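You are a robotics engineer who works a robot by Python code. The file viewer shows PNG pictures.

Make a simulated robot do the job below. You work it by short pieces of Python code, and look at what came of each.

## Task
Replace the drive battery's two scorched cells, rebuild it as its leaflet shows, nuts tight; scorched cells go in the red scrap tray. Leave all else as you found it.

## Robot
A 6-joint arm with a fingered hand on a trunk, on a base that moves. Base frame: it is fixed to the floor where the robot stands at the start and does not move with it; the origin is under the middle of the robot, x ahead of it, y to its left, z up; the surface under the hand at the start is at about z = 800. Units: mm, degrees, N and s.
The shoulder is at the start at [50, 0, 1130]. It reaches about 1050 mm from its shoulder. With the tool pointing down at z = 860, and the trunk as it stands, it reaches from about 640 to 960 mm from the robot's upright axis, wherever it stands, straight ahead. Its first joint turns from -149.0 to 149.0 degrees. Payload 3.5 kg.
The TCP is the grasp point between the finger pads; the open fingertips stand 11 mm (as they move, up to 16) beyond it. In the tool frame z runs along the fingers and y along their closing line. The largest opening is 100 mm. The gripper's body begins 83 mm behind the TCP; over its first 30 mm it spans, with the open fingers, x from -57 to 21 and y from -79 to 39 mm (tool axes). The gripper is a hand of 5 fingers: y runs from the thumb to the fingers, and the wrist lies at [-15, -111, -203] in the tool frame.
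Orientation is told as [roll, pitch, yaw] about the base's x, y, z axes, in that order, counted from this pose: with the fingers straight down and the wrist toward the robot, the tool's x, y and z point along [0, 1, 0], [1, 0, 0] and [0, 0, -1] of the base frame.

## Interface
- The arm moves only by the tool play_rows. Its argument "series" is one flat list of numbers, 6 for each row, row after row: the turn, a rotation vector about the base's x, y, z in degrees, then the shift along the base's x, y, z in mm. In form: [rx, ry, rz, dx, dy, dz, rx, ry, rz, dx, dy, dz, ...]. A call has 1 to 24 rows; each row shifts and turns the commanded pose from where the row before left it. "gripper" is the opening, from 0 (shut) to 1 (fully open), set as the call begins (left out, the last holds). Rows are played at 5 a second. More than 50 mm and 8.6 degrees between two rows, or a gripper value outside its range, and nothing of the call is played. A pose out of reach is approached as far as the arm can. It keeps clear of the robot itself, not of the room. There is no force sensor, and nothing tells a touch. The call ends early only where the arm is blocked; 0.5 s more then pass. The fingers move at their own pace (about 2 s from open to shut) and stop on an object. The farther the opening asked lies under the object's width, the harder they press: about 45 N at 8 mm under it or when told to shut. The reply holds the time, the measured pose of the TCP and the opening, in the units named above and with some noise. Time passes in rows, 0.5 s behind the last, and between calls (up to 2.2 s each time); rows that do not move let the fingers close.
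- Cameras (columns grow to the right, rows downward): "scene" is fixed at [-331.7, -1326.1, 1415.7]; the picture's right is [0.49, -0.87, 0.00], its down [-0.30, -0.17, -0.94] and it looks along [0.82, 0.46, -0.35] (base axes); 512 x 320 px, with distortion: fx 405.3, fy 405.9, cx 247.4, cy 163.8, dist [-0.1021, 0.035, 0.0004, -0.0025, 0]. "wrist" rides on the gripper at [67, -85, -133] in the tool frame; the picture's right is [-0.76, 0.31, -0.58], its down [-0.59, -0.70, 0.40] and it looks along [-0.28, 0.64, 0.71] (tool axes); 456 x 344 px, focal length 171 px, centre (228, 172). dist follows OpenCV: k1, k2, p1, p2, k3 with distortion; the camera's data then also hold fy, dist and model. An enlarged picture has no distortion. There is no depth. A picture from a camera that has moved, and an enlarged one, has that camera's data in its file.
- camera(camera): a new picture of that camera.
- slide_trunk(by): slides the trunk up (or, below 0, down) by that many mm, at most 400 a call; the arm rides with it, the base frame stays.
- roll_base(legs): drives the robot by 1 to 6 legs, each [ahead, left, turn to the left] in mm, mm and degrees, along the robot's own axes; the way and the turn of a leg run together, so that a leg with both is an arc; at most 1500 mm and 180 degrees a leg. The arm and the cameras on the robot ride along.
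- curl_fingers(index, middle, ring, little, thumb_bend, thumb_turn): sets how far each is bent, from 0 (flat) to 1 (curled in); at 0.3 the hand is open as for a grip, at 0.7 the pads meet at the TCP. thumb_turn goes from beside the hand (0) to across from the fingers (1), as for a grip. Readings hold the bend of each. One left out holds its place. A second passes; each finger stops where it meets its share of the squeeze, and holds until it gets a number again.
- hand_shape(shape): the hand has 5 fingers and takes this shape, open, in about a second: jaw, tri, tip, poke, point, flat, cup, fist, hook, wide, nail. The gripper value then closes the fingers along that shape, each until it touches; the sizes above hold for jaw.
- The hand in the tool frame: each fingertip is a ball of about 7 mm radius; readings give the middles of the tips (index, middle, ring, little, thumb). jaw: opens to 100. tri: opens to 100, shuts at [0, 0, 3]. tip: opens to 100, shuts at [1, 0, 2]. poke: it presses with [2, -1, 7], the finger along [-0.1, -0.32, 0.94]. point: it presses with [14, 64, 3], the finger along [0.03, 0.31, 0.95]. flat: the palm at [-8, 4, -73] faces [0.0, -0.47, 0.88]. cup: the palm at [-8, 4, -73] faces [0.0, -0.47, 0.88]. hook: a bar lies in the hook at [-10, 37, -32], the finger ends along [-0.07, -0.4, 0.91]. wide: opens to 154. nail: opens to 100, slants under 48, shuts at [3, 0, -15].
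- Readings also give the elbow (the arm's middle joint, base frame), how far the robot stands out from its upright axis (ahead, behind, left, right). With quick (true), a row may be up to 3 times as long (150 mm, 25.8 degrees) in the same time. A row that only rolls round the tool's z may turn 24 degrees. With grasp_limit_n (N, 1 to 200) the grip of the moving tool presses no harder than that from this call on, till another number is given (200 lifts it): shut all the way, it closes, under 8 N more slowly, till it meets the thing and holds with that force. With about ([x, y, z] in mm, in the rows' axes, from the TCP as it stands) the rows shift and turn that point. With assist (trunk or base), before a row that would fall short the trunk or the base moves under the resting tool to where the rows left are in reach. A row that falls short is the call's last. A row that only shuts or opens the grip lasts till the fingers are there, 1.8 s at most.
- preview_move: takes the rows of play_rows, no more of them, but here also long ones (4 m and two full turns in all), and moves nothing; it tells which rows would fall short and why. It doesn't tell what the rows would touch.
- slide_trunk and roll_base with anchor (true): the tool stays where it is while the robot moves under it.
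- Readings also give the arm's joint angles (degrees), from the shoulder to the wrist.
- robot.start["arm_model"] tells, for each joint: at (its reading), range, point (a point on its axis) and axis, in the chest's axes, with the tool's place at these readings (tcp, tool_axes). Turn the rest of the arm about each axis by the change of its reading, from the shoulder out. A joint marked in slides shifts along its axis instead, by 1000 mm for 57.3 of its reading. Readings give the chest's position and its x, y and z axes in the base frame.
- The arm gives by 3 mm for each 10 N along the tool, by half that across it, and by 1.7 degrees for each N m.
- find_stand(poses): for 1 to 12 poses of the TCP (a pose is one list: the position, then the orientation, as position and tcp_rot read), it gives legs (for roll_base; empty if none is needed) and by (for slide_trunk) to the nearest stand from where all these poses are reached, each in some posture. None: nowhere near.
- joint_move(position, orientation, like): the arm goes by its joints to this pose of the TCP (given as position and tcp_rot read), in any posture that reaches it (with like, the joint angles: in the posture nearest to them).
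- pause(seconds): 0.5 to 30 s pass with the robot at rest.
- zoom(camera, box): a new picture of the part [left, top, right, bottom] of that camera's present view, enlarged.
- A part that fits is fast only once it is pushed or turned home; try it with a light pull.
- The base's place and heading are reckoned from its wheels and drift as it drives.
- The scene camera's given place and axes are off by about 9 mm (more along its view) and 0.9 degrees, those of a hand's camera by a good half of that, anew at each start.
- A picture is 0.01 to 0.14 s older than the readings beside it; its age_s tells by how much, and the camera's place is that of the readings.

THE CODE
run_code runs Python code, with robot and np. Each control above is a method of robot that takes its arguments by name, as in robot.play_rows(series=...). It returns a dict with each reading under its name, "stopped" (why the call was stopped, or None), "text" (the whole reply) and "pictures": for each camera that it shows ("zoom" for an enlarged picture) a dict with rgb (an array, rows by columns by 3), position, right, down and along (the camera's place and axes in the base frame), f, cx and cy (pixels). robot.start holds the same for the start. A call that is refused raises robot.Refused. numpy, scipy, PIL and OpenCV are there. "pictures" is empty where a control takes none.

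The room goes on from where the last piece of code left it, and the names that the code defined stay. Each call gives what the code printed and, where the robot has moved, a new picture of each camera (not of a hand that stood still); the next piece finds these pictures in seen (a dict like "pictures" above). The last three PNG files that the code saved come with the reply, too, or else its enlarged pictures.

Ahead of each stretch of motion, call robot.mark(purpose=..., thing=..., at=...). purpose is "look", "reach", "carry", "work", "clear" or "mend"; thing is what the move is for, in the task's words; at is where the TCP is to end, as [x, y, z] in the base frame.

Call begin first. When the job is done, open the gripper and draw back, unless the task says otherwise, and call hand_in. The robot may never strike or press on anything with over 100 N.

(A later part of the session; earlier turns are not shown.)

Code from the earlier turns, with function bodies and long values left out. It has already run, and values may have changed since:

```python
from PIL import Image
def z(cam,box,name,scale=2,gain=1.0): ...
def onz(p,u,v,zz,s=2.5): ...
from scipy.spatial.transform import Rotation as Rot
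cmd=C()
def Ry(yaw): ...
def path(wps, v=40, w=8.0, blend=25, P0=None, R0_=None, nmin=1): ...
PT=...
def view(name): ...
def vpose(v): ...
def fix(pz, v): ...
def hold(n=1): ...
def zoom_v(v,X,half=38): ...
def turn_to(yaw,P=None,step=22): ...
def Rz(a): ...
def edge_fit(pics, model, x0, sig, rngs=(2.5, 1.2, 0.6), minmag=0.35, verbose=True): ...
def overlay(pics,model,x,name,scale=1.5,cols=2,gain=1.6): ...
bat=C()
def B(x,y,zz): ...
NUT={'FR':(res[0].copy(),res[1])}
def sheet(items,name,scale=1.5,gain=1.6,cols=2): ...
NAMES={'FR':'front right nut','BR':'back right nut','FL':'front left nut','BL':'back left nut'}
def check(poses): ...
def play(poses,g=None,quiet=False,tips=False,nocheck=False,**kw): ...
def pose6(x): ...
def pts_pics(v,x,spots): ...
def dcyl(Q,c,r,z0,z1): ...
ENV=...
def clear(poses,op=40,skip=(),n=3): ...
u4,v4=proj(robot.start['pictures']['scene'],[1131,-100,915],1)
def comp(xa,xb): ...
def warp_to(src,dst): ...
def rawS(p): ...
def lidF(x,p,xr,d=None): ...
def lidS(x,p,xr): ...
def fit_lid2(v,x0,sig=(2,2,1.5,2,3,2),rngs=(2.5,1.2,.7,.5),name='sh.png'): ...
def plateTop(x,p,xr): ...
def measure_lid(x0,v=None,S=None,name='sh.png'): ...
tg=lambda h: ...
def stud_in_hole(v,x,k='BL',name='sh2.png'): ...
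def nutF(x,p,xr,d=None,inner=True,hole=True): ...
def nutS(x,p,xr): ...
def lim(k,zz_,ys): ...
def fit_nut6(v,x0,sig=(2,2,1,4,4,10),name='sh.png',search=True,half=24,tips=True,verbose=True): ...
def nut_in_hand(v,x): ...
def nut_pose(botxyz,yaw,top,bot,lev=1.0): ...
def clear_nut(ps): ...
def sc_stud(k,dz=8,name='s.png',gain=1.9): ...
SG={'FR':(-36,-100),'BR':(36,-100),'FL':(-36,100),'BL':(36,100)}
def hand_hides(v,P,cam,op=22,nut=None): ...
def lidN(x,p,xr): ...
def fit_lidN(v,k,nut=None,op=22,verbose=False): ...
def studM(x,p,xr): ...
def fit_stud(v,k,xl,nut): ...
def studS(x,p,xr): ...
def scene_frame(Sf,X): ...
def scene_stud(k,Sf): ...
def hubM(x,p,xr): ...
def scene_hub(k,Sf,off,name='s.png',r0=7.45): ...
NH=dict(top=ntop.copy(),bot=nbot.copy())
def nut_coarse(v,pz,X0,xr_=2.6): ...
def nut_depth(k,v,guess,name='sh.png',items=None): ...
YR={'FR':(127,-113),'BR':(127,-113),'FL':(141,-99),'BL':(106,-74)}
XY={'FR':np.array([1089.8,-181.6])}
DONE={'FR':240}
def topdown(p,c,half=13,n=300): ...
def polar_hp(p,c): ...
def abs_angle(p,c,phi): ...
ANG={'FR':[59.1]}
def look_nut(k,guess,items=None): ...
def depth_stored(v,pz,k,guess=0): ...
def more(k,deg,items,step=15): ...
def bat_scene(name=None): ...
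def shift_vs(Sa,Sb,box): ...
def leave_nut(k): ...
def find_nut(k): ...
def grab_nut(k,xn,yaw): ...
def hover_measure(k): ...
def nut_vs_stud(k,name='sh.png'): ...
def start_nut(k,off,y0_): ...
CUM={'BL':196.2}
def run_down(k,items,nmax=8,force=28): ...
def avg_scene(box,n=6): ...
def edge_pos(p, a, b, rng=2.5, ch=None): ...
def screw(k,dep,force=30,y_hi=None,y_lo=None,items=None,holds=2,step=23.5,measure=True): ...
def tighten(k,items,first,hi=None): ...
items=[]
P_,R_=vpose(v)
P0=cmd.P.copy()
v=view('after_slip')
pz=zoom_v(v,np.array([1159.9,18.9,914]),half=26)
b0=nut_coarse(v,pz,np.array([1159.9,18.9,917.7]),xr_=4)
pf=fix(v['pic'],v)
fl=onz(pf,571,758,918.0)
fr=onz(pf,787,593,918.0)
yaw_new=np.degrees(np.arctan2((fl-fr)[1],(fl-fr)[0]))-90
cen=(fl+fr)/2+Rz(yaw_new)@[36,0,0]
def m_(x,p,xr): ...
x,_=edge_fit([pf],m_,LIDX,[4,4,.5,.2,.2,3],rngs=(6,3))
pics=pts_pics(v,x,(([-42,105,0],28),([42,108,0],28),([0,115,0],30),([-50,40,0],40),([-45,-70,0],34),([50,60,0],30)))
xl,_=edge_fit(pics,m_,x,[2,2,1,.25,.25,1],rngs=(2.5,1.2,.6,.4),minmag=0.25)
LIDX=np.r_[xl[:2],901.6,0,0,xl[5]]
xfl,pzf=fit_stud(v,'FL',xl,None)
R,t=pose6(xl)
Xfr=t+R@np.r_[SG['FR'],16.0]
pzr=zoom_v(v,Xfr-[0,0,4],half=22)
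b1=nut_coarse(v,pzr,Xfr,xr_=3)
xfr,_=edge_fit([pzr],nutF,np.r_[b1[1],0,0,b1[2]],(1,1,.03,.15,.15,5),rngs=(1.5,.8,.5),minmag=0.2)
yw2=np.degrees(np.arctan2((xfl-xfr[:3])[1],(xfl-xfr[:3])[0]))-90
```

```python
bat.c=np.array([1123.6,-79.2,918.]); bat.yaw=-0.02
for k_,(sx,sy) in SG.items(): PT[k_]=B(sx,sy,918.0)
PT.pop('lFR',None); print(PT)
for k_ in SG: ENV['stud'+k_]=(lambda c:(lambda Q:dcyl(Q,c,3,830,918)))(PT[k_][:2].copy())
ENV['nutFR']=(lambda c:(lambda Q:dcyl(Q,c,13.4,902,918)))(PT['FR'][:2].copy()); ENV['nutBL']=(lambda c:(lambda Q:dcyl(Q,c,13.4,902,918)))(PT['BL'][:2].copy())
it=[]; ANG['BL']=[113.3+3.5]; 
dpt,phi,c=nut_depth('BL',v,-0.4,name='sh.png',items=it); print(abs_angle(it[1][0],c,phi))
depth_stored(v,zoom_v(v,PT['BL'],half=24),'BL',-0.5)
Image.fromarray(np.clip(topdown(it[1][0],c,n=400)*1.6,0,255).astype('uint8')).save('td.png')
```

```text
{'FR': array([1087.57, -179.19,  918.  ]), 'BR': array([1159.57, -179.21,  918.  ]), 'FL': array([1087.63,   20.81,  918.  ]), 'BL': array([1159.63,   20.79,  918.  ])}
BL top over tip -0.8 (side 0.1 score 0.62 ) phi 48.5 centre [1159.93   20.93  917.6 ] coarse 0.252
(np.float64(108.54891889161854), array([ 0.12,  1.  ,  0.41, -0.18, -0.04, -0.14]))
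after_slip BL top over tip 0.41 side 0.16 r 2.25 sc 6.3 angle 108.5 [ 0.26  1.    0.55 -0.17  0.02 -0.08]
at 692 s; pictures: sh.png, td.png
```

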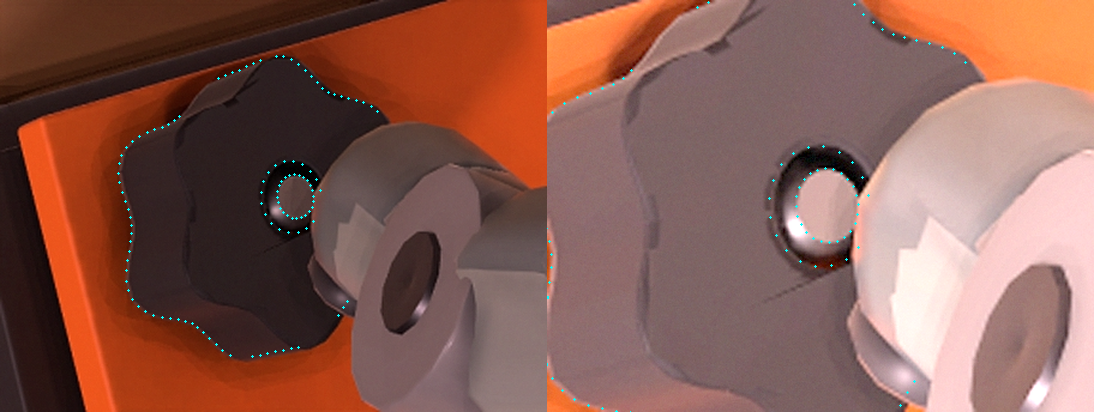

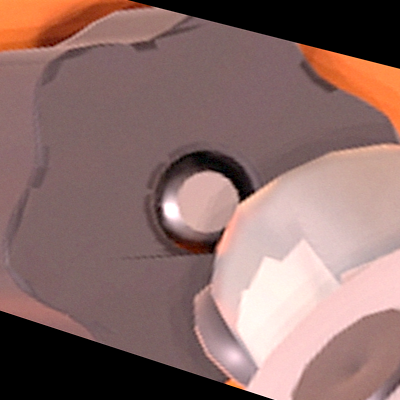

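```python
Xn=NUT['FL'][0]; yw_=3
robot.mark(purpose='reach',thing=NAMES['FL'],at=[Xn[0],Xn[1],813])
ps=path([([1120,-215,955],Ry(-12)),([Xn[0],Xn[1]-3,915],Ry(-1)),([Xn[0],Xn[1],840],Ry(yw_))],v=42,w=8.3,blend=20)
clear(ps,op=40,n=4); clear([(np.r_[Xn[:2],813],Ry(yw_))],op=40,n=4,skip=('tFL',)); print(len(ps))
play(ps,g=0.38)
v,xn=find_nut('FL')
```

```text
[('tFL', (np.float64(15.9), 9, 5)), ('nutBL', (np.float64(22.3), 0, 5)), ('handle', (np.float64(23.9), 2, 5)), ('studBL', (np.float64(24.8), 0, 5))]
[('table', (np.float64(1.5), 0, 5)), ('lid', (np.float64(31.9), 0, 23)), ('plate', (np.float64(33.8), 0, 4)), ('nutFR', (np.float64(33.9), 0, 23))]
10
t 694.5 cmd [1109.9 -247.8  840. ] [0. 0. 3.] | err [ 0.7 -0.4  0.1] [0.09 0.11 0.3 ] open 38.6 stop None q [1.7, 73.9, 0.0, 5.3, 5.3, -37.2, -8.3] chest z 1202.1
n 96 inl 96 x [1109.76 -247.4   817.      0.      0.01   17.29] sd [0.05 0.05 0.03 0.15 0.15 0.47]
at 695 s; pictures: scene, wrist, sh.png
```

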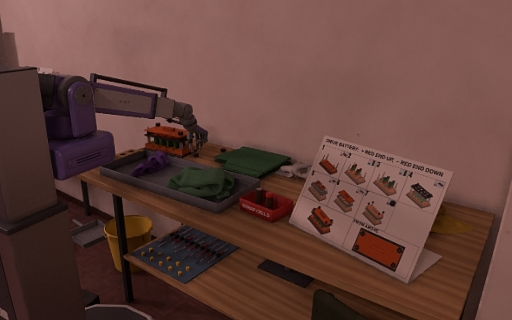

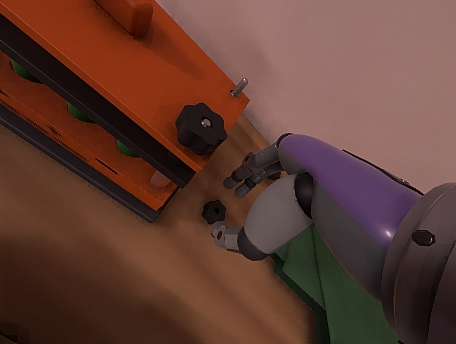

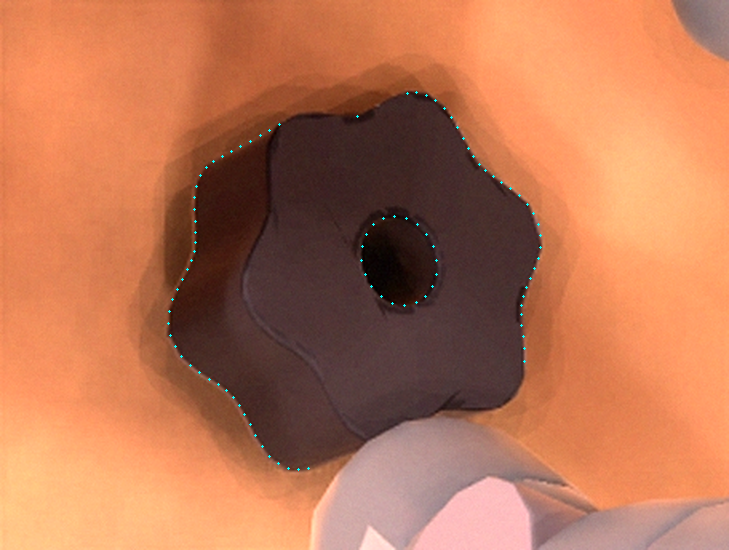

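```python
dpt,phi,c=nut_depth('FR',v,-0.3,name='sh.png')
depth_stored(v,zoom_v(v,PT['FR'],half=24),'FR',-0.3)
pz=zoom_v(v,PT['FR']-[5,0,14],half=26); Image.fromarray(np.clip(255*(np.asarray(pz['rgb'])/140.)**0.7,0,255).astype('uint8')).resize((912,688),Image.LANCZOS).save('sh2.png')
```

```text
FR top over tip -0.36 (side 0 score 1.04 ) phi 39.8 centre [1089.14 -180.39  917.71] coarse 0.181
nutFL_again FR top over tip -0.29 side 0.11 r 1.95 sc 11.5 angle 39.7 [ 1.   -0.03 -0.18  0.09  0.04 -0.02]
at 695 s; pictures: sh.png, sh2.png
```

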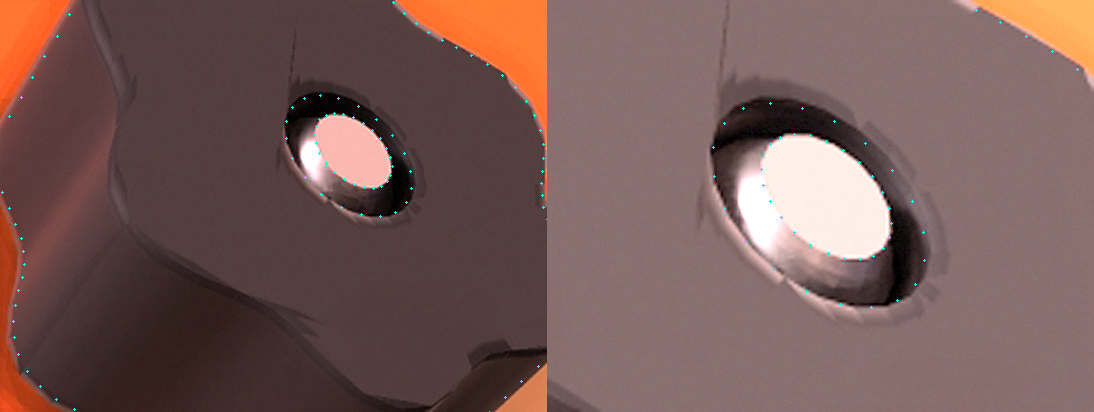

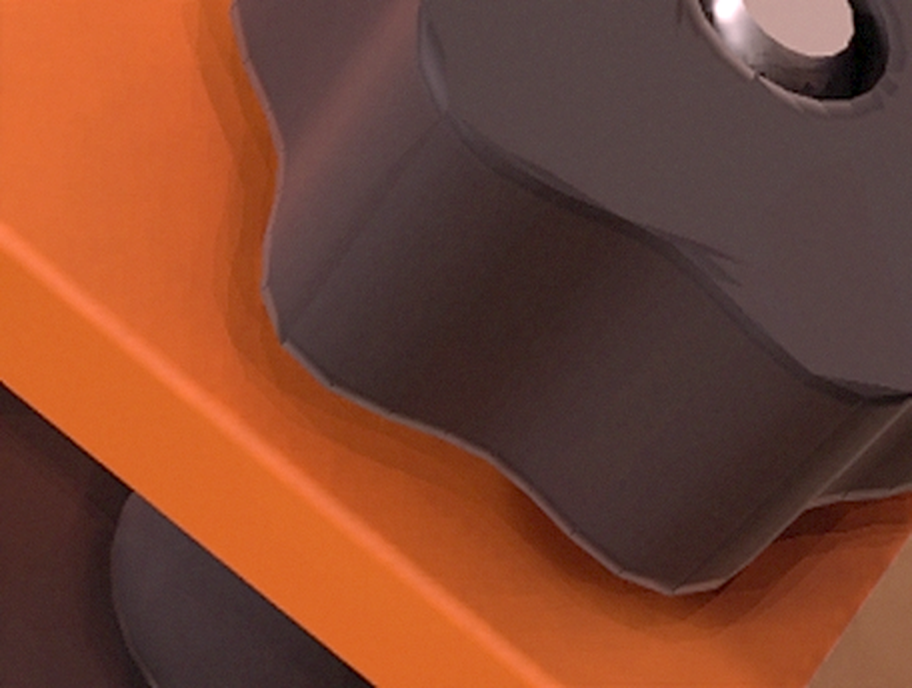

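```python
v,xn2=grab_nut('FL',xn,3); ntop,nbot=NH['top'],NH['bot']
Hs=nut_pose(np.r_[PT['FL'][:2]+[0.8,0.8],937],140,ntop,nbot,0.6)
ps=path([([1106,-250,900],Ry(25)),([1092,-205,955],Ry(58)),(Hs[0]+[-2,-22,6],Rz(-12)@Hs[1]),Hs],v=36,w=8.3,blend=18)
clear(ps,op=24,n=3); clear_nut(ps); print(len(ps)); ok=check(ps); print(ok)
if ok:
    play(ps,tips=True)
    v,xn3,off,xh,l_,xst=hover_measure('FL')
```

```text
t 697.5 cmd [1111.  -247.3  813.3] [0. 0. 3.] | err [-1.2 -0.1 -0.3] [0.09 0.21 0.3 ] open 18.6 stop None q [1.6, 71.4, 0.0, 5.8, 5.5, -34.8, -8.4] chest z 1202.1
  tips [[9.8, 13.4, 4.3], [-9.1, 14.7, 4.5], [-23.1, -17.7, -47.5], [-30.7, -17.6, -56.5], [1.0, -18.9, 3.2]] bend [0.64, 0.64, 0.97, 1.0, 0.61, 1.0]
top in tool z -3.65
t 698.6 cmd [1111.  -247.3  835.3] [0. 0. 3.] | err [-1.8 -0.6 -1.1] [0.09 0.21 0.3 ] open 18.9 stop None q [1.6, 73.4, 0.0, 5.4, 5.2, -36.7, -8.1] chest z 1202.1
  tips [[8.4, 14.2, 3.2], [-9.5, 14.5, 2.7], [-23.2, -20.5, -55.2], [-31.8, -16.8, -61.7], [0.0, -18.4, 1.3]] bend [0.66, 0.65, 1.0, 1.0, 0.61, 1.0]
n 89 inl 89 x [1107.69 -247.89  838.47    1.15   -0.41   17.12] sd [0.12 0.09 0.14 0.66 0.72 0.68]
nut in hand: top [ 0.18 -1.47 -3.73] bottom [ 0.51 -1.38 12.27] tilt [1.18 0.31] phase 13.8
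[('nutFR', (np.float64(19.4), 5, 0)), ('studFL', (np.float64(23.8), 17, 5)), ('lid', (np.float64(24.4), 4, 0))]
[('studFL', (11.5, 17)), ('nutFR', (16.7, 5)), ('studFR', (18.3, 7))]
18
True
t 702.8 cmd [1087.6   22.8  949.3] [ -0.7   0.2 140. ] | err [-1.   0.7 -0.2] [-0.3  -0.03  0.2 ] open 17.8 stop None q [-16.5, 86.3, 0.0, 16.1, 31.3, -105.8, -120.6] chest z 1201.9
  tips [[9.1, 13.7, 4.2], [-9.5, 14.5, 2.7], [-23.2, -20.5, -55.2], [-31.8, -16.8, -61.7], [1.0, -18.9, 1.9]] bend [0.64, 0.65, 1.0, 1.0, 0.61, 1.0]
nut in hand: top [ 1.06 -1.11 -3.71] bottom [ 0.83 -1.57 12.28] tilt [-0.81 -1.64] phase 11.6
n 137 inl 134 x [1123.94  -79.13  902.42   -0.12    0.07   -0.19] sd [0.09 0.13 0.19 0.15 0.2  0.05]
stud [1087.49   20.72  918.55] circle [1087.35   20.73  918.55] 8.3 in lid frame [-0.8 -0.3 16.3]
nut tilt [-1.51 -1.91] hub underside vs stud tip [-0.12  1.   18.11]
scene stud [ 0.27 -1.9 ] [0.06 0.13]
scene: hub lateral -1.6 height 19.61 score 0.79 | wrist lateral -0.8 height 18.11
at 703 s; pictures: scene, wrist, s.png, sh.png
```

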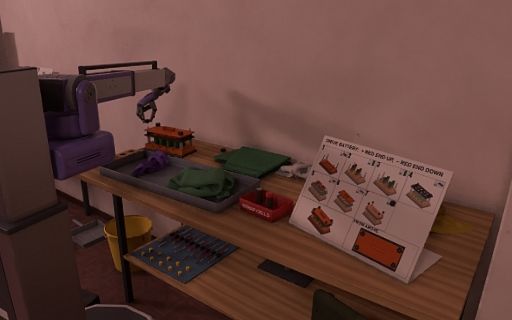

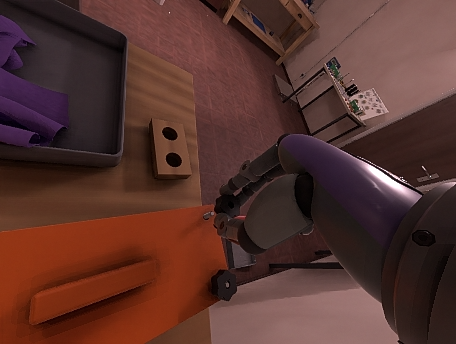

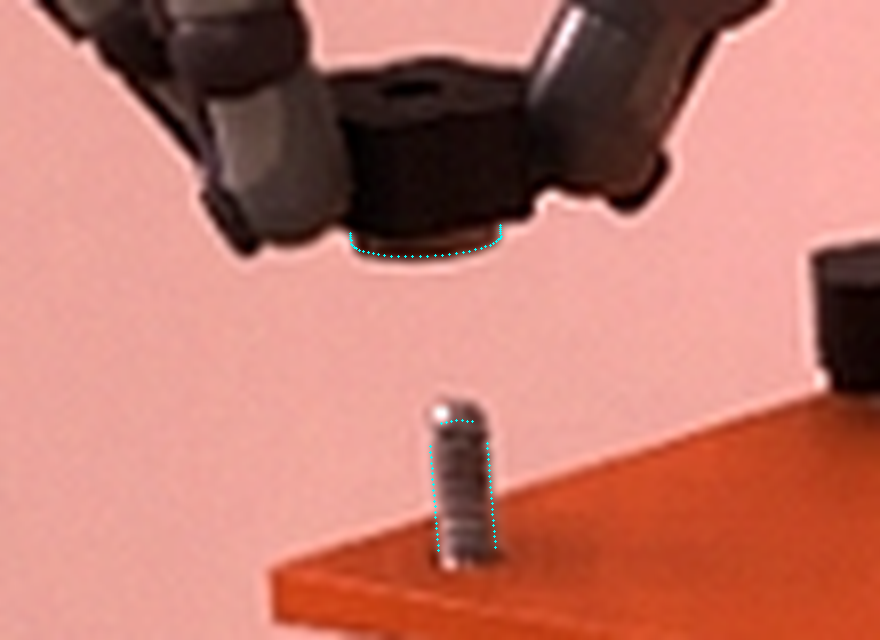

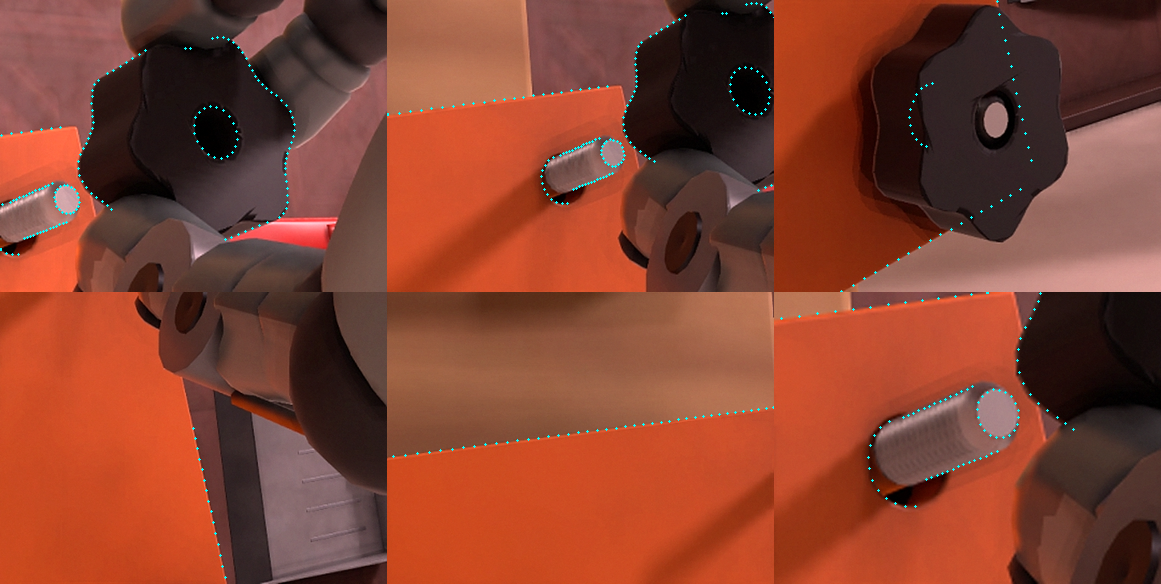

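```python
nut_depth('BL',v,-0.3,name='sh2.png'); depth_stored(v,zoom_v(v,PT['BL'],half=26),'BL',-0.3)
NH['zt']=-3.3
Rn,tn_=pose6(xn3); hub=tn_-Rn[:,2]*16; P_,R_=vpose(v); Rc=Rot.from_rotvec([-0.7*xn3[3],-0.7*xn3[4],0],degrees=True).as_matrix()
dP=hub+Rc@(P_-hub)-P_+[0.2,-1.4,0]; print(dP)
play([(cmd.P+dP*f+[0,0,-d],Rc@cmd.R) for f,d in ((0.9,7),(1,12.8),(1,15.4))])
v,xn4,off=nut_vs_stud('FL')
```

```text
BL top over tip -0.44 (side 0 score 1.21 ) phi 47.7 centre [1159.71   20.72  917.71] coarse 0.306
nut_hover BL top over tip -0.41 side -0.08 r 2.0 sc 13.7 angle 107.9 [ 0.08  1.   -0.01  0.07  0.03  0.04]
[ 0.49 -1.63  0.04]
t 703.8 cmd [1088.1   21.2  933.9] [ -0.7  -1.5 140. ] | err [-1.4 -1.   0.1] [-0.26 -0.06  0.11] open 17.8 stop None q [-16.0, 84.9, 0.0, 16.3, 32.4, -105.7, -121.3] chest z 1201.9
nut in hand: top [ 0.87 -0.88 -3.34] bottom [ 0.75 -1.18 12.65] tilt [-0.42 -1.08] phase 12.2
nut tilt [ 0.46 -0.88] phi 32.3 lid [1124.37  -79.71  902.     -0.07   -0.06   -0.15] hub underside vs stud tip [-0.65 -0.9   2.99] lateral 0.2
at 704 s; pictures: scene, wrist, sh2.png, s.png, sh.png
```

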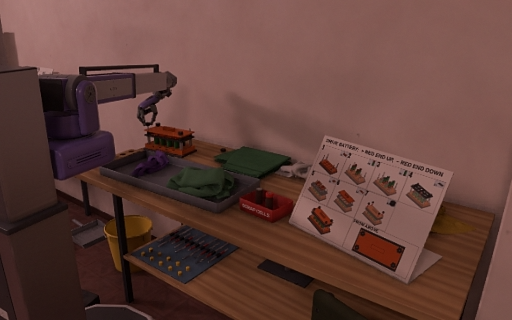

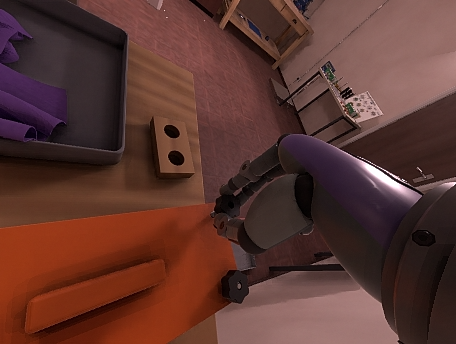

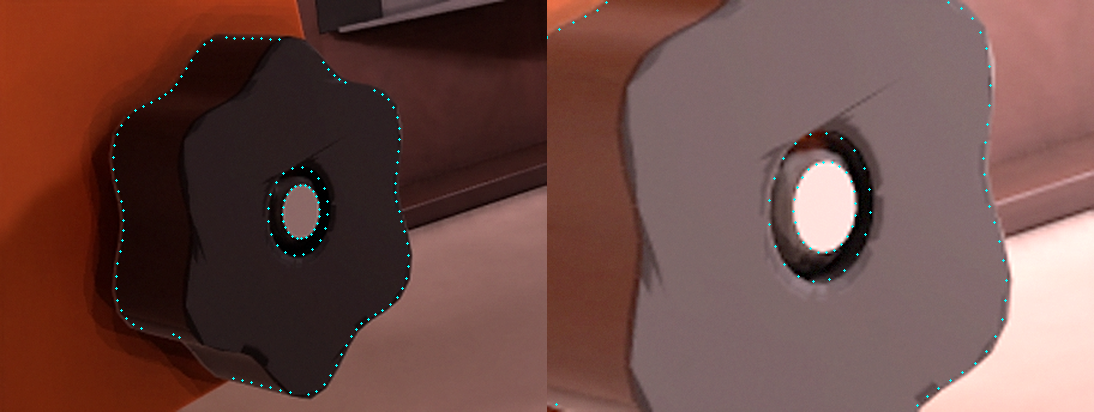

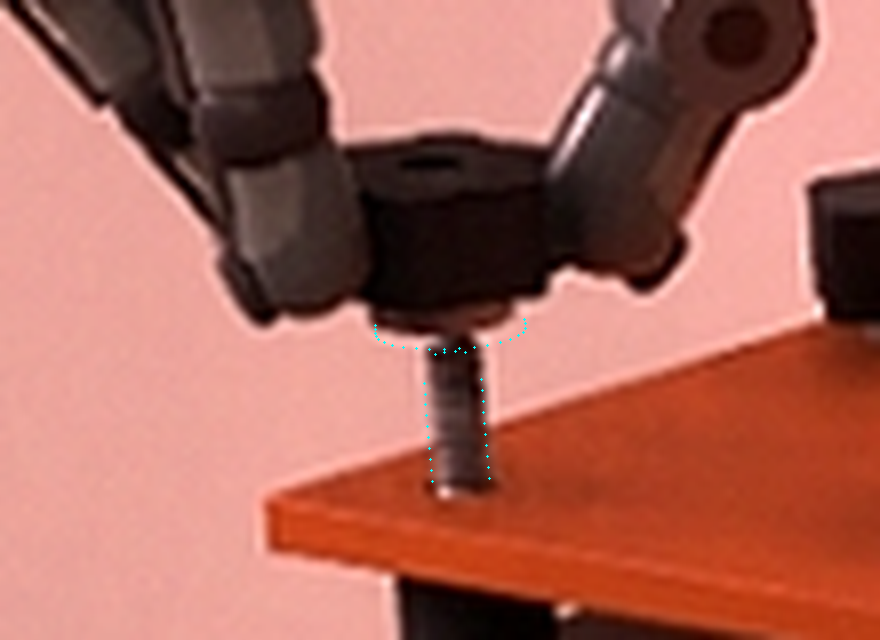

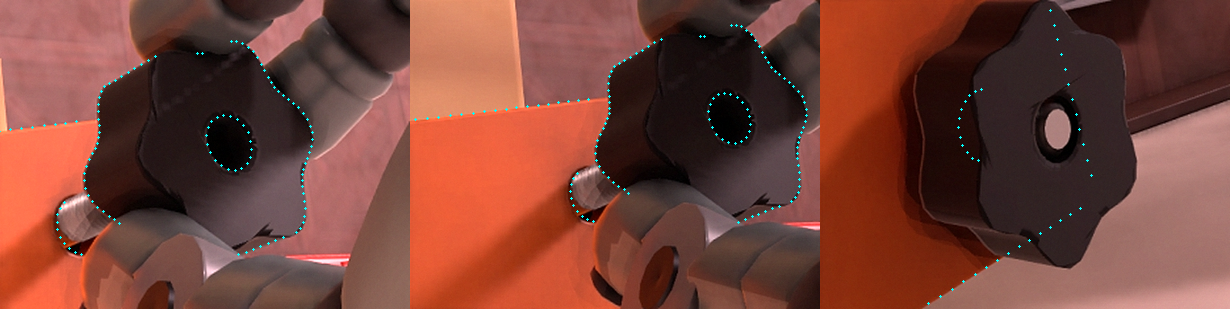

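```python
play([(cmd.P+[0.7,0.3,-d],cmd.R) for d in (1.5,3.0,5.0,7.4)],tips=True)
v,xn5,off=nut_vs_stud('FL')
```

```text
t 704.9 cmd [1088.8   21.5  926.5] [ -0.7  -1.5 140. ] | err [ 0.2 -0.1 -0.5] [-0.34 -0.    0.11] open 17.8 stop None q [-16.0, 84.4, 0.0, 16.5, 32.3, -105.3, -121.5] chest z 1201.9
  tips [[9.1, 13.7, 4.2], [-9.5, 14.5, 2.7], [-23.2, -20.5, -55.2], [-31.8, -16.8, -61.7], [1.0, -18.9, 1.9]] bend [0.64, 0.65, 1.0, 1.0, 0.61, 1.0]
nut in hand: top [ 0.73 -0.82 -3.34] bottom [ 1.11 -1.17 12.65] tilt [ 1.39 -1.25] phase 12.9
nut tilt [-0.28  0.9 ] phi 33.0 lid [1125.12  -75.46  901.08   -0.11   -0.03   -0.15] hub underside vs stud tip [ 0.05 -4.14 -3.81] lateral 3.03
at 705 s; pictures: scene, wrist, s.png, sh.png
```

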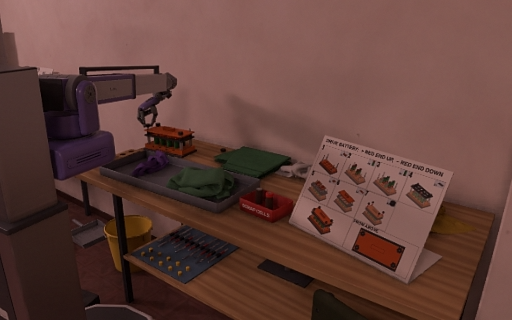

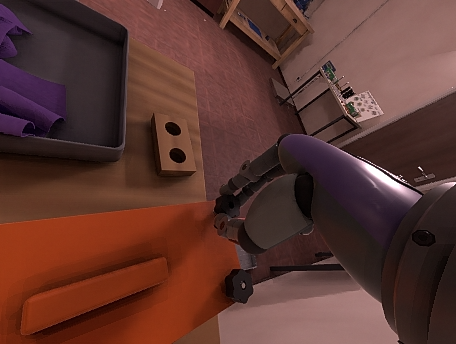

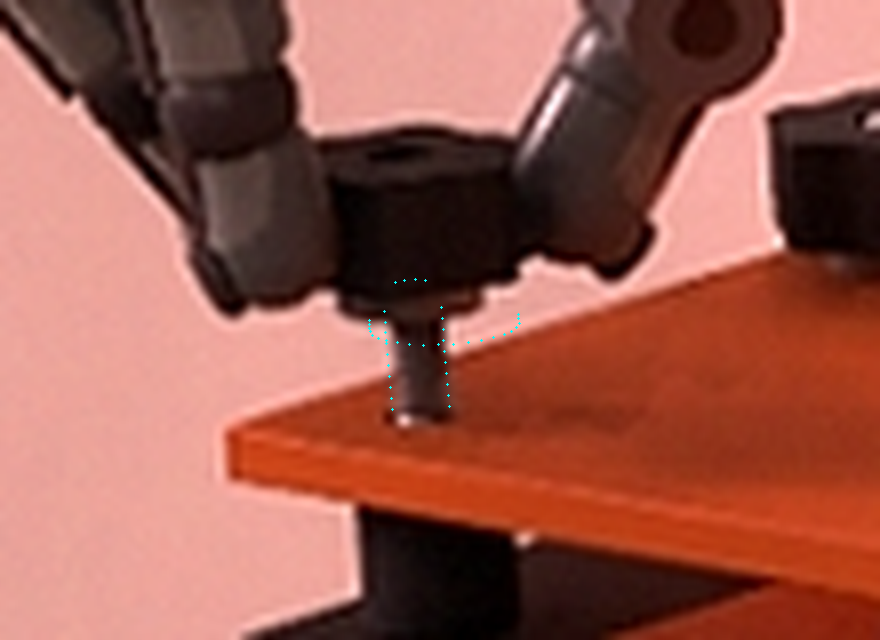

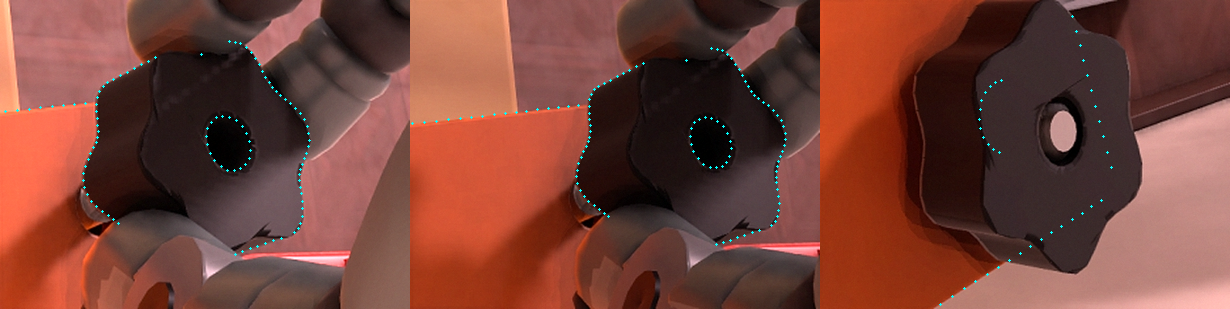

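```python
FITTED=['FR','BL']; _hh=hand_hides
def hand_hides(v,P,cam,op=22,nut=None):
    hid=_hh(v,P,cam,op,nut); d=P-cam; L=np.linalg.norm(d,axis=1); d=d/L[:,None]
    for k_ in FITTED:
        for zz_ in (915,909):
            c=np.r_[PT[k_][:2],zz_]; s=d@(c-cam); hid|=(np.linalg.norm(cam+d*s[:,None]-c,axis=1)<16)
    return hid
YR['FL']=(140,-100); XY['FL']=np.array([1088.2,21.1])
d,tn=start_nut('FL',np.array([0,0,-4.5]),140); CUM['FL']=tn
```

```text
t 706.0 cmd [1088.4   21.2  918. ] [  0.   0. 140.] | err [-1.1 -0.   0.7] [ 0.08 -0.06  0.3 ] open 18.3 stop None q [-16.4, 84.0, 0.0, 16.4, 31.1, -104.4, -121.5] chest z 1202.0
  tips [[8.4, 14.3, 2.9], [-8.9, 12.7, 3.1], [-23.2, -20.5, -55.2], [-31.8, -16.8, -61.7], [1.4, -18.7, 3.1]] bend [0.65, 0.66, 1.0, 1.0, 0.61, 1.0]
nut in hand: top [ 0.67 -1.47 -3.36] bottom [ 0.74 -1.51 12.64] tilt [ 0.28 -0.14] phase 12.7
nut tilt [-0.2   0.11] phi 32.9 lid [1124.76  -79.18  901.57    0.     -0.     -0.14] hub underside vs stud tip [ -0.02  -0.64 -11.4 ] lateral 0.45
  angle 212.9 [ 0.36 -0.26 -0.02  1.    0.04 -0.02]
[('lid', (np.float64(5.5), 8, 5)), ('plate', (np.float64(27.0), 9, 5)), ('nutBL', (np.float64(27.1), 6, 1))]
t 708.8 cmd [1088.4   21.2  918. ] [   0.    0. -100.] | err [-0.2  0.2  0.5] [-0.28  0.15  0.4 ] open 18.7 stop None q [-31.1, 83.8, 0.0, 15.6, -28.8, -107.7, 127.7] chest z 1201.9
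  tips [[8.8, 16.0, 4.7], [-8.7, 14.2, 2.3], [-23.2, -20.5, -55.2], [-31.8, -16.8, -61.7], [-0.2, -16.9, 2.3]] bend [0.65, 0.64, 1.0, 1.0, 0.61, 1.0]
FL top over tip 3.1 (side 0 score 1.06 ) phi 36.0 centre [1087.96   20.23  921.39] coarse 0.267
  angle 336.0 [ 0.06 -0.05 -0.05  0.08  0.17  1.  ] nut turned 236.9
at 709 s; pictures: scene, wrist, s.png, sh.png
```

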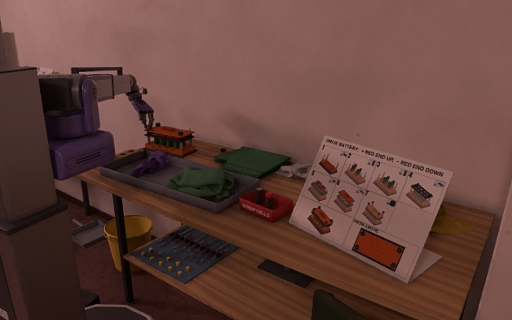

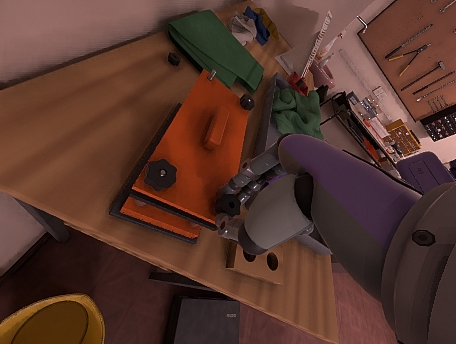

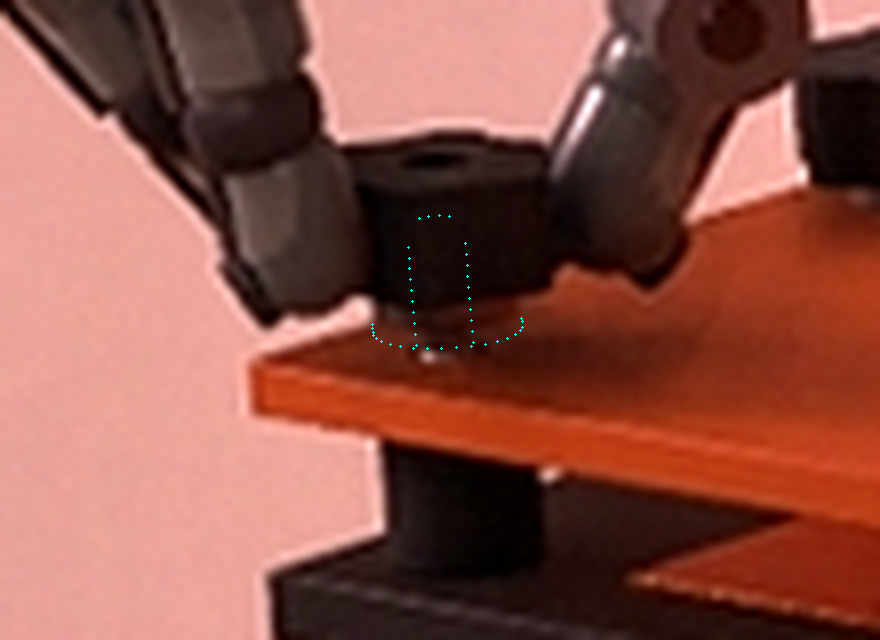

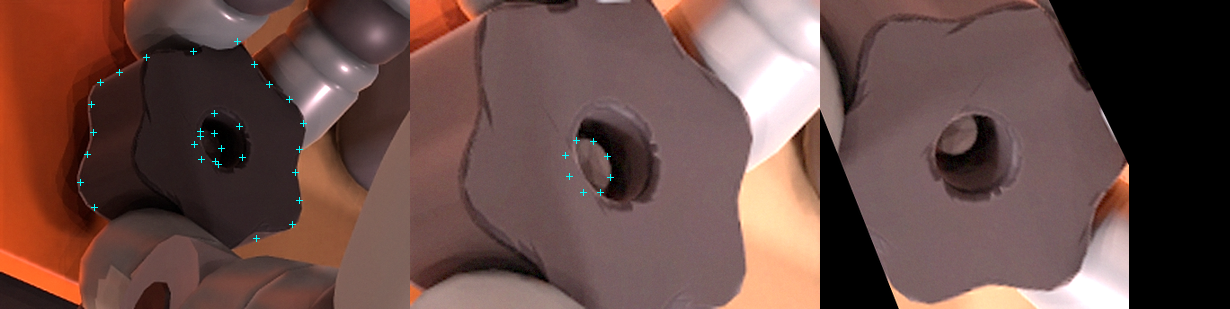

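```python
def screw(k,dep,force=30,y_hi=None,y_lo=None,items=None,holds=2,step=23.5,measure=True):
    hi,lo=YR[k]; hi=hi if y_hi is None else y_hi; lo=lo if y_lo is None else y_lo
    P=np.r_[XY[k],max(918+dep-3.6,915.5)]
    play(hold(1)+turn_to(hi,P,step=23.5),g=0.36,quiet=True)
    vf=view(k+'free'); df,phi,c=nut_depth(k,vf,dep,name=None); FREE.setdefault(k,[]).append((CUM[k],df))
    assert np.linalg.norm(c[:2]-PT[k][:2])<2.6
    play(hold(holds)+turn_to(lo,None,step=step),g=0,grasp_limit_n=force,quiet=True)
    DONE[k]+=hi-lo; r=cmd.r
    print('  tips',[r['fingertips'][i] for i in(0,1,4)],'ring',r['bend'][2],'err',(np.array(r['position'])-cmd.P).round(1),'yaw',r['tcp_rot'][2],'hand turned',hi-lo)
    assert r['fingertips'][4][1]<-9
    return look_nut(k,max(dep-(hi-lo)/360,-0.2),items) if measure else None
FREE={}
def run_down(k,items,nmax=8,force=26,upto=1470):
    for i in range(nmax):
        dep=3.85-CUM[k]/360; span=YR[k][0]-YR[k][1]
        if CUM[k]+span>upto: break
        it=[]; d,tn=screw(k,dep,force=force,items=it); CUM[k]+=tn; items+=it[1:2]
        print('  total',round(CUM[k]),'expected depth',round(3.78-CUM[k]/360,2))
        if tn<span-70 or abs(d-(3.78-CUM[k]/360))>0.45: print('irregular'); break
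items=[]; run_down('FL',items); sheet(items,'sh.png',scale=0.8,gain=1.6,cols=3); print([(round(a),round(b,2),round(b+a/360,2)) for a,b in FREE['FL']])
```

```text
FL top over tip 3.11 (side 0 score 1.13 ) phi 36.6 centre [1089.     21.08  921.2 ] coarse 0.328
  tips [[11.3, 14.6, 3.9], [-8.5, 13.7, 3.1], [1.7, -17.6, 2.1]] ring 1.0 err [-0.8  0.2 -0.6] yaw -100.0 hand turned 240
FL top over tip 2.41 (side 0.1 score 1.16 ) phi 33.6 centre [1088.58   20.36  920.53] coarse 0.271
  angle 93.6 [ 0.04  1.   -0.09 -0.    0.08  0.04] nut turned 242.5
  total 479 expected depth 2.45
FL top over tip 2.44 (side 0.1 score 1.22 ) phi 41.7 centre [1088.93   21.33  920.53] coarse 0.345
  tips [[10.1, 14.0, 3.6], [-12.3, 13.3, 2.9], [-0.8, -15.7, 2.5]] ring 1.0 err [ 0.2  0.4 -1. ] yaw -99.8 hand turned 240
FL top over tip 1.81 (side 0 score 1.22 ) phi 8.2 centre [1088.6    20.07  919.86] coarse 0.236
  angle 248.2 [ 0.39  0.28 -0.21 -0.29  1.    0.06] nut turned 205.3
  total 685 expected depth 1.88
FL top over tip 1.91 (side 0 score 1.29 ) phi 7.8 centre [1088.3    19.65  919.95] coarse 0.334
  tips [[10.7, 14.5, 4.3], [-9.5, 12.9, 3.0], [1.9, -17.4, 1.8]] ring 1.0 err [-0.9 -0.7 -0.6] yaw -99.6 hand turned 240
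FL top over tip 1.2 (side 0 score 1.23 ) phi 3.0 centre [1088.04   19.82  919.29] coarse 0.255
  angle 3.0 [ 1.   -0.07 -0.04  0.06  0.05  0.  ] nut turned 245.3
  total 930 expected depth 1.2
FL top over tip 1.27 (side 0 score 1.4 ) phi 3.4 centre [1088.64   20.23  919.28] coarse 0.321
  tips [[9.5, 14.4, 3.9], [-7.3, 12.7, 4.1], [2.3, -17.2, 3.6]] ring 1.0 err [-1.6  0.  -0.2] yaw -99.9 hand turned 240
FL top over tip 0.48 (side 0 score 1.16 ) phi 3.2 centre [1087.83   20.15  918.61] coarse 0.257
  angle 123.2 [ 0.08  0.07  1.   -0.16  0.05  0.09] nut turned 239.7
  total 1170 expected depth 0.53
FL top over tip 0.52 (side 0.1 score 1.42 ) phi 5.6 centre [1088.11   21.18  918.61] coarse 0.329
  tips [[9.7, 1.0, 0.5], [-7.7, 8.7, 4.9], [-10.9, 11.2, -8.1]] ring 1.0 err [ 1.8 -6.5 -1.6] yaw -100.2 hand turned 240
Traceback (most recent call last):
  File "code206", line 20, in <module>
    items=[]; run_down('FL',items); sheet(items,'sh.png',scale=0.8,gain=1.6,cols=3); print([(round(a),round(b,2),round(b+a/360,2)) for a,b in FREE['FL']])
              ~~~~~~~~^^^^^^^^^^^^
  File "code206", line 17, in run_down
    it=[]; d,tn=screw(k,dep,force=force,items=it); CUM[k]+=tn; items+=it[1:2]
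                ~~~~~^^^^^^^^^^^^^^^^^^^^^^^^^^^^
  File "code206", line 10, in screw
    assert r['fingertips'][4][1]<-9
           ^^^^^^^^^^^^^^^^^^^^^^^^
AssertionError
at 750 s; pictures: scene, wrist, 2064_zoom.png, 2065_zoom.png, 2066_zoom.png
```

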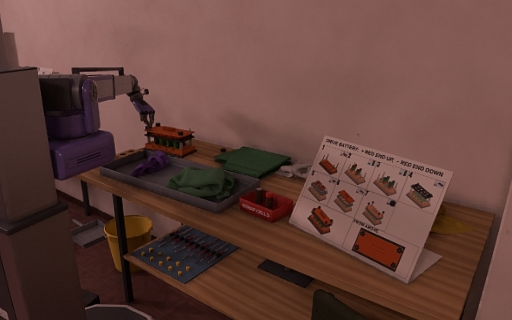

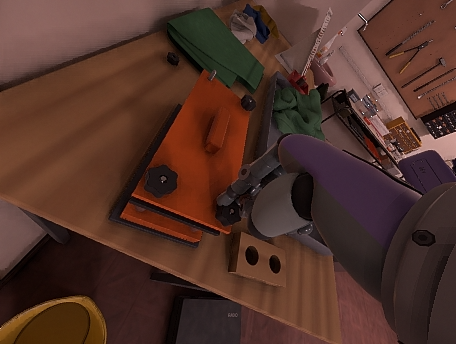

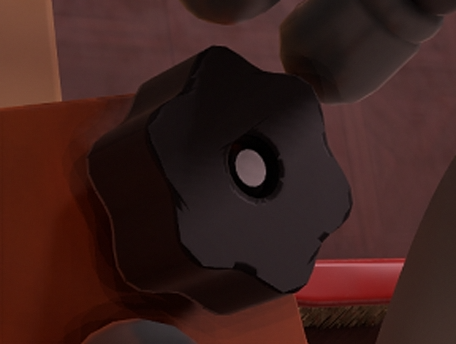

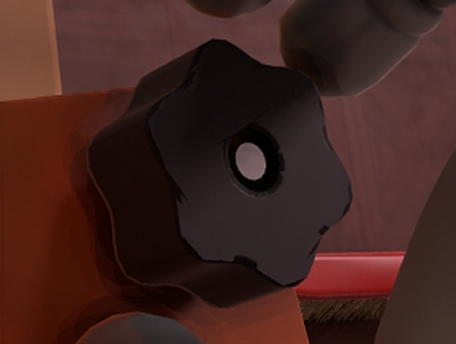

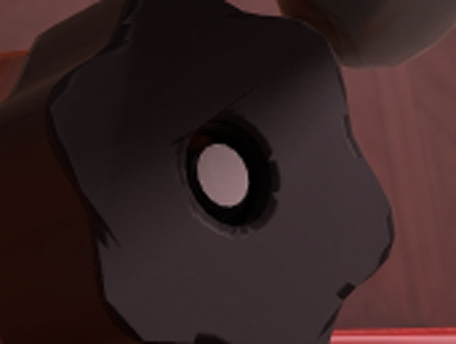

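```python
print(cmd.r['text'])
v=view('slip2'); v['load']=1
pz=zoom_v(v,PT['FL']+[0,3,-4],half=40); Image.fromarray(np.clip(np.asarray(pz['rgb'])*2.0,0,255).astype('uint8')).resize((912,688),Image.LANCZOS).save('sh.png')
Sf=sc_stud('FL',-2)
P_,R_=vpose(v); b0=nut_coarse(v,pz,PT['FL']+[0,2,0],xr_=7); print(b0,'in tool',R_.T@(b0[1]-P_))
print([(round(a),round(b,2),round(b+a/360,2)) for a,b in FREE['FL']])
pz=zoom_v(v,PT['BL']-[0,0,4],half=26); print(nut_coarse(v,pz,PT['BL']-[0,0,.4],xr_=7))
```

```text
time_s: 749.5
position: [1090.0, 14.6, 913.9]
tcp_rot: [0.4, 0.0, -100.2]
opening: 0.1
shape: tri
bend: [0.73, 0.67, 1.0, 1.0, 0.79, 1.0]
fingertips: [[9.7, 1.0, 0.5], [-7.7, 8.7, 4.9], [-22.7, -20.0, -56.0], [-31.3, -17.1, -61.3], [-10.9, 11.2, -8.1]]
joint angles: [-30.7, 83.6, 0.0, 15.6, -28.7, -107.4, 128.1]
elbow: [1005.2, 75.5, 1130.5]
joints allow a turn about the tool's z of: [20.0, -270.0]
trunk travel left (down, up): [-700.0, 10.0]
robot x, y, heading: [396.3, -254.5, -0.1]
stands out: [792.0, 347.0, 443.0, 318.0]
chest position: [402.2, -253.2, 1202.5]
chest axes: [[1.0, -0.0014, -0.001], [0.0014, 1.0, -0.0001], [0.001, 0.0001, 1.0]]
(np.float64(0.2737072736797324), array([1087.83,   20.61,  918.  ]), 36) in tool [-3.21 -6.14 -3.13]
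[(237, np.float64(3.11), np.float64(3.77)), (479, np.float64(2.44), np.float64(3.77)), (685, np.float64(1.91), np.float64(3.81)), (930, np.float64(1.27), np.float64(3.85)), (1170, np.float64(0.52), np.float64(3.77))]
(np.float64(0.329817009720752), array([1159.43,   20.19,  917.6 ]), 48)
at 750 s; pictures: sh.png, s.png
```

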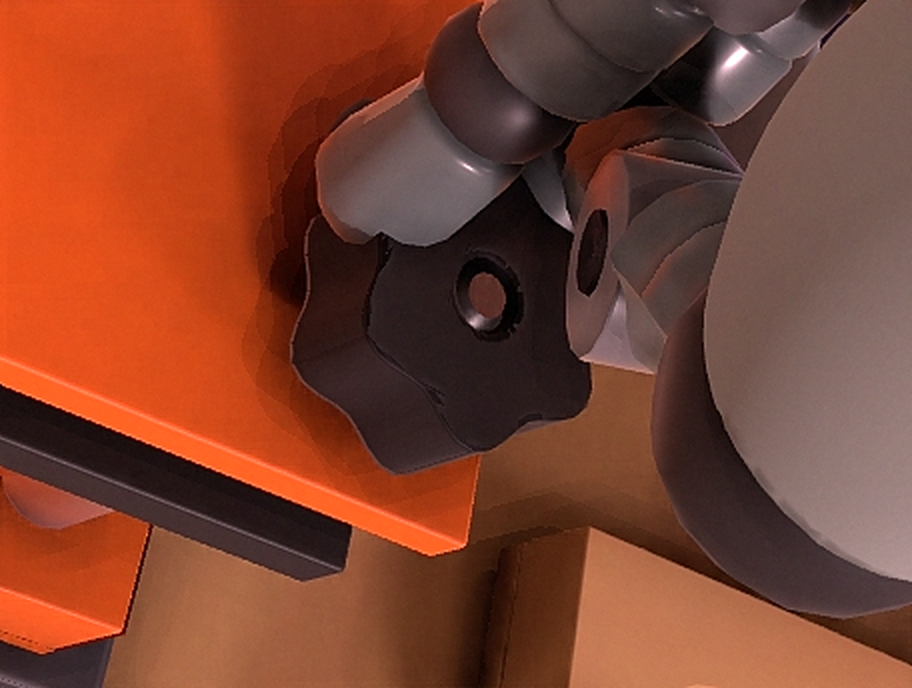

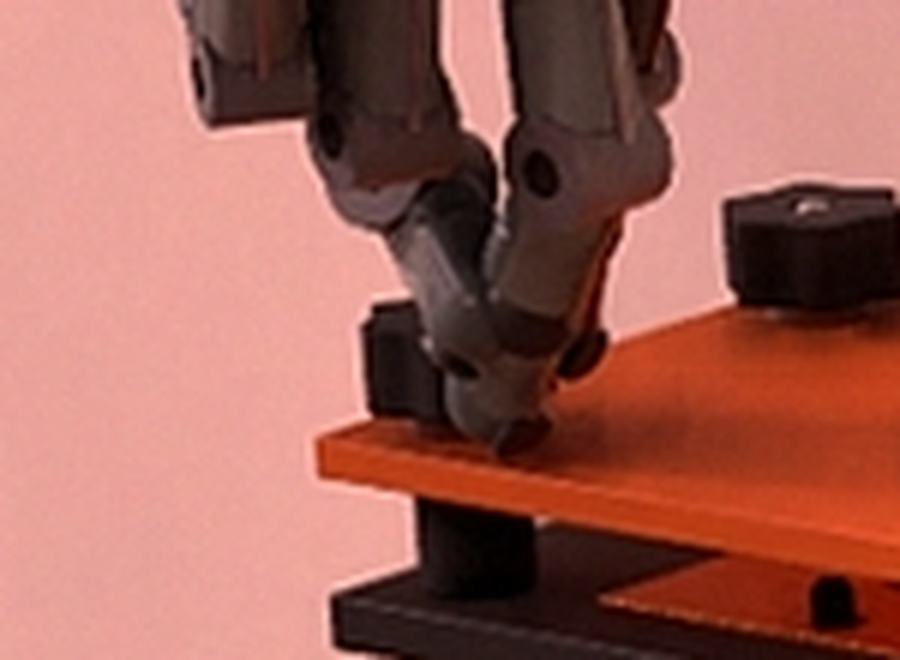

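```python
robot.mark(purpose='mend',thing='front left nut: free the slipped thumb',at=(cmd.P+[0,-6,24]).tolist())
P0=cmd.P.copy()
play([(P0+[1,-7,4],cmd.R),(P0+[1,-8,14],cmd.R),(P0+[1,-6,24],cmd.R)],grasp_limit_n=10,quiet=True)
play([(np.r_[XY['FL'],941.],Rz(7)@cmd.R)]+[(np.r_[XY['FL'],941.],Rz(7+20*i)@cmd.R) for i in (1,2,3,4)],g=0.38,tips=True)
it=[]; d,tn=look_nut('FL',0,it); print(CUM['FL'],tn); sheet(it,'sh.png',scale=0.9,gain=1.6,cols=3)
```

```text
t 753.9 cmd [1088.2   21.1  941. ] [  0.   0. -13.] | err [-0.5 -0.6 -0.1] [-0.02 -0.1  -0.2 ] open 36.8 stop None q [-28.4, 84.3, 0.0, 6.8, -28.1, -58.1, 51.0] chest z 1202.1
  tips [[9.4, 26.5, 4.2], [-8.3, 25.8, 3.3], [-22.9, -16.2, -41.0], [-33.0, -15.9, -49.5], [0.7, -27.5, 3.2]] bend [0.55, 0.55, 0.94, 0.96, 0.55, 1.0]
FL top over tip -0.24 (side 0.1 score 1.0 ) phi 35.9 centre [1088.36   20.28  918.01] coarse 0.326
  angle 275.9 [ 0.13  0.25 -0.02 -0.42  1.   -0.  ] nut turned 207.3
1169.7421046484162 207.28779190841237
at 754 s; pictures: scene, wrist, sh.png
```

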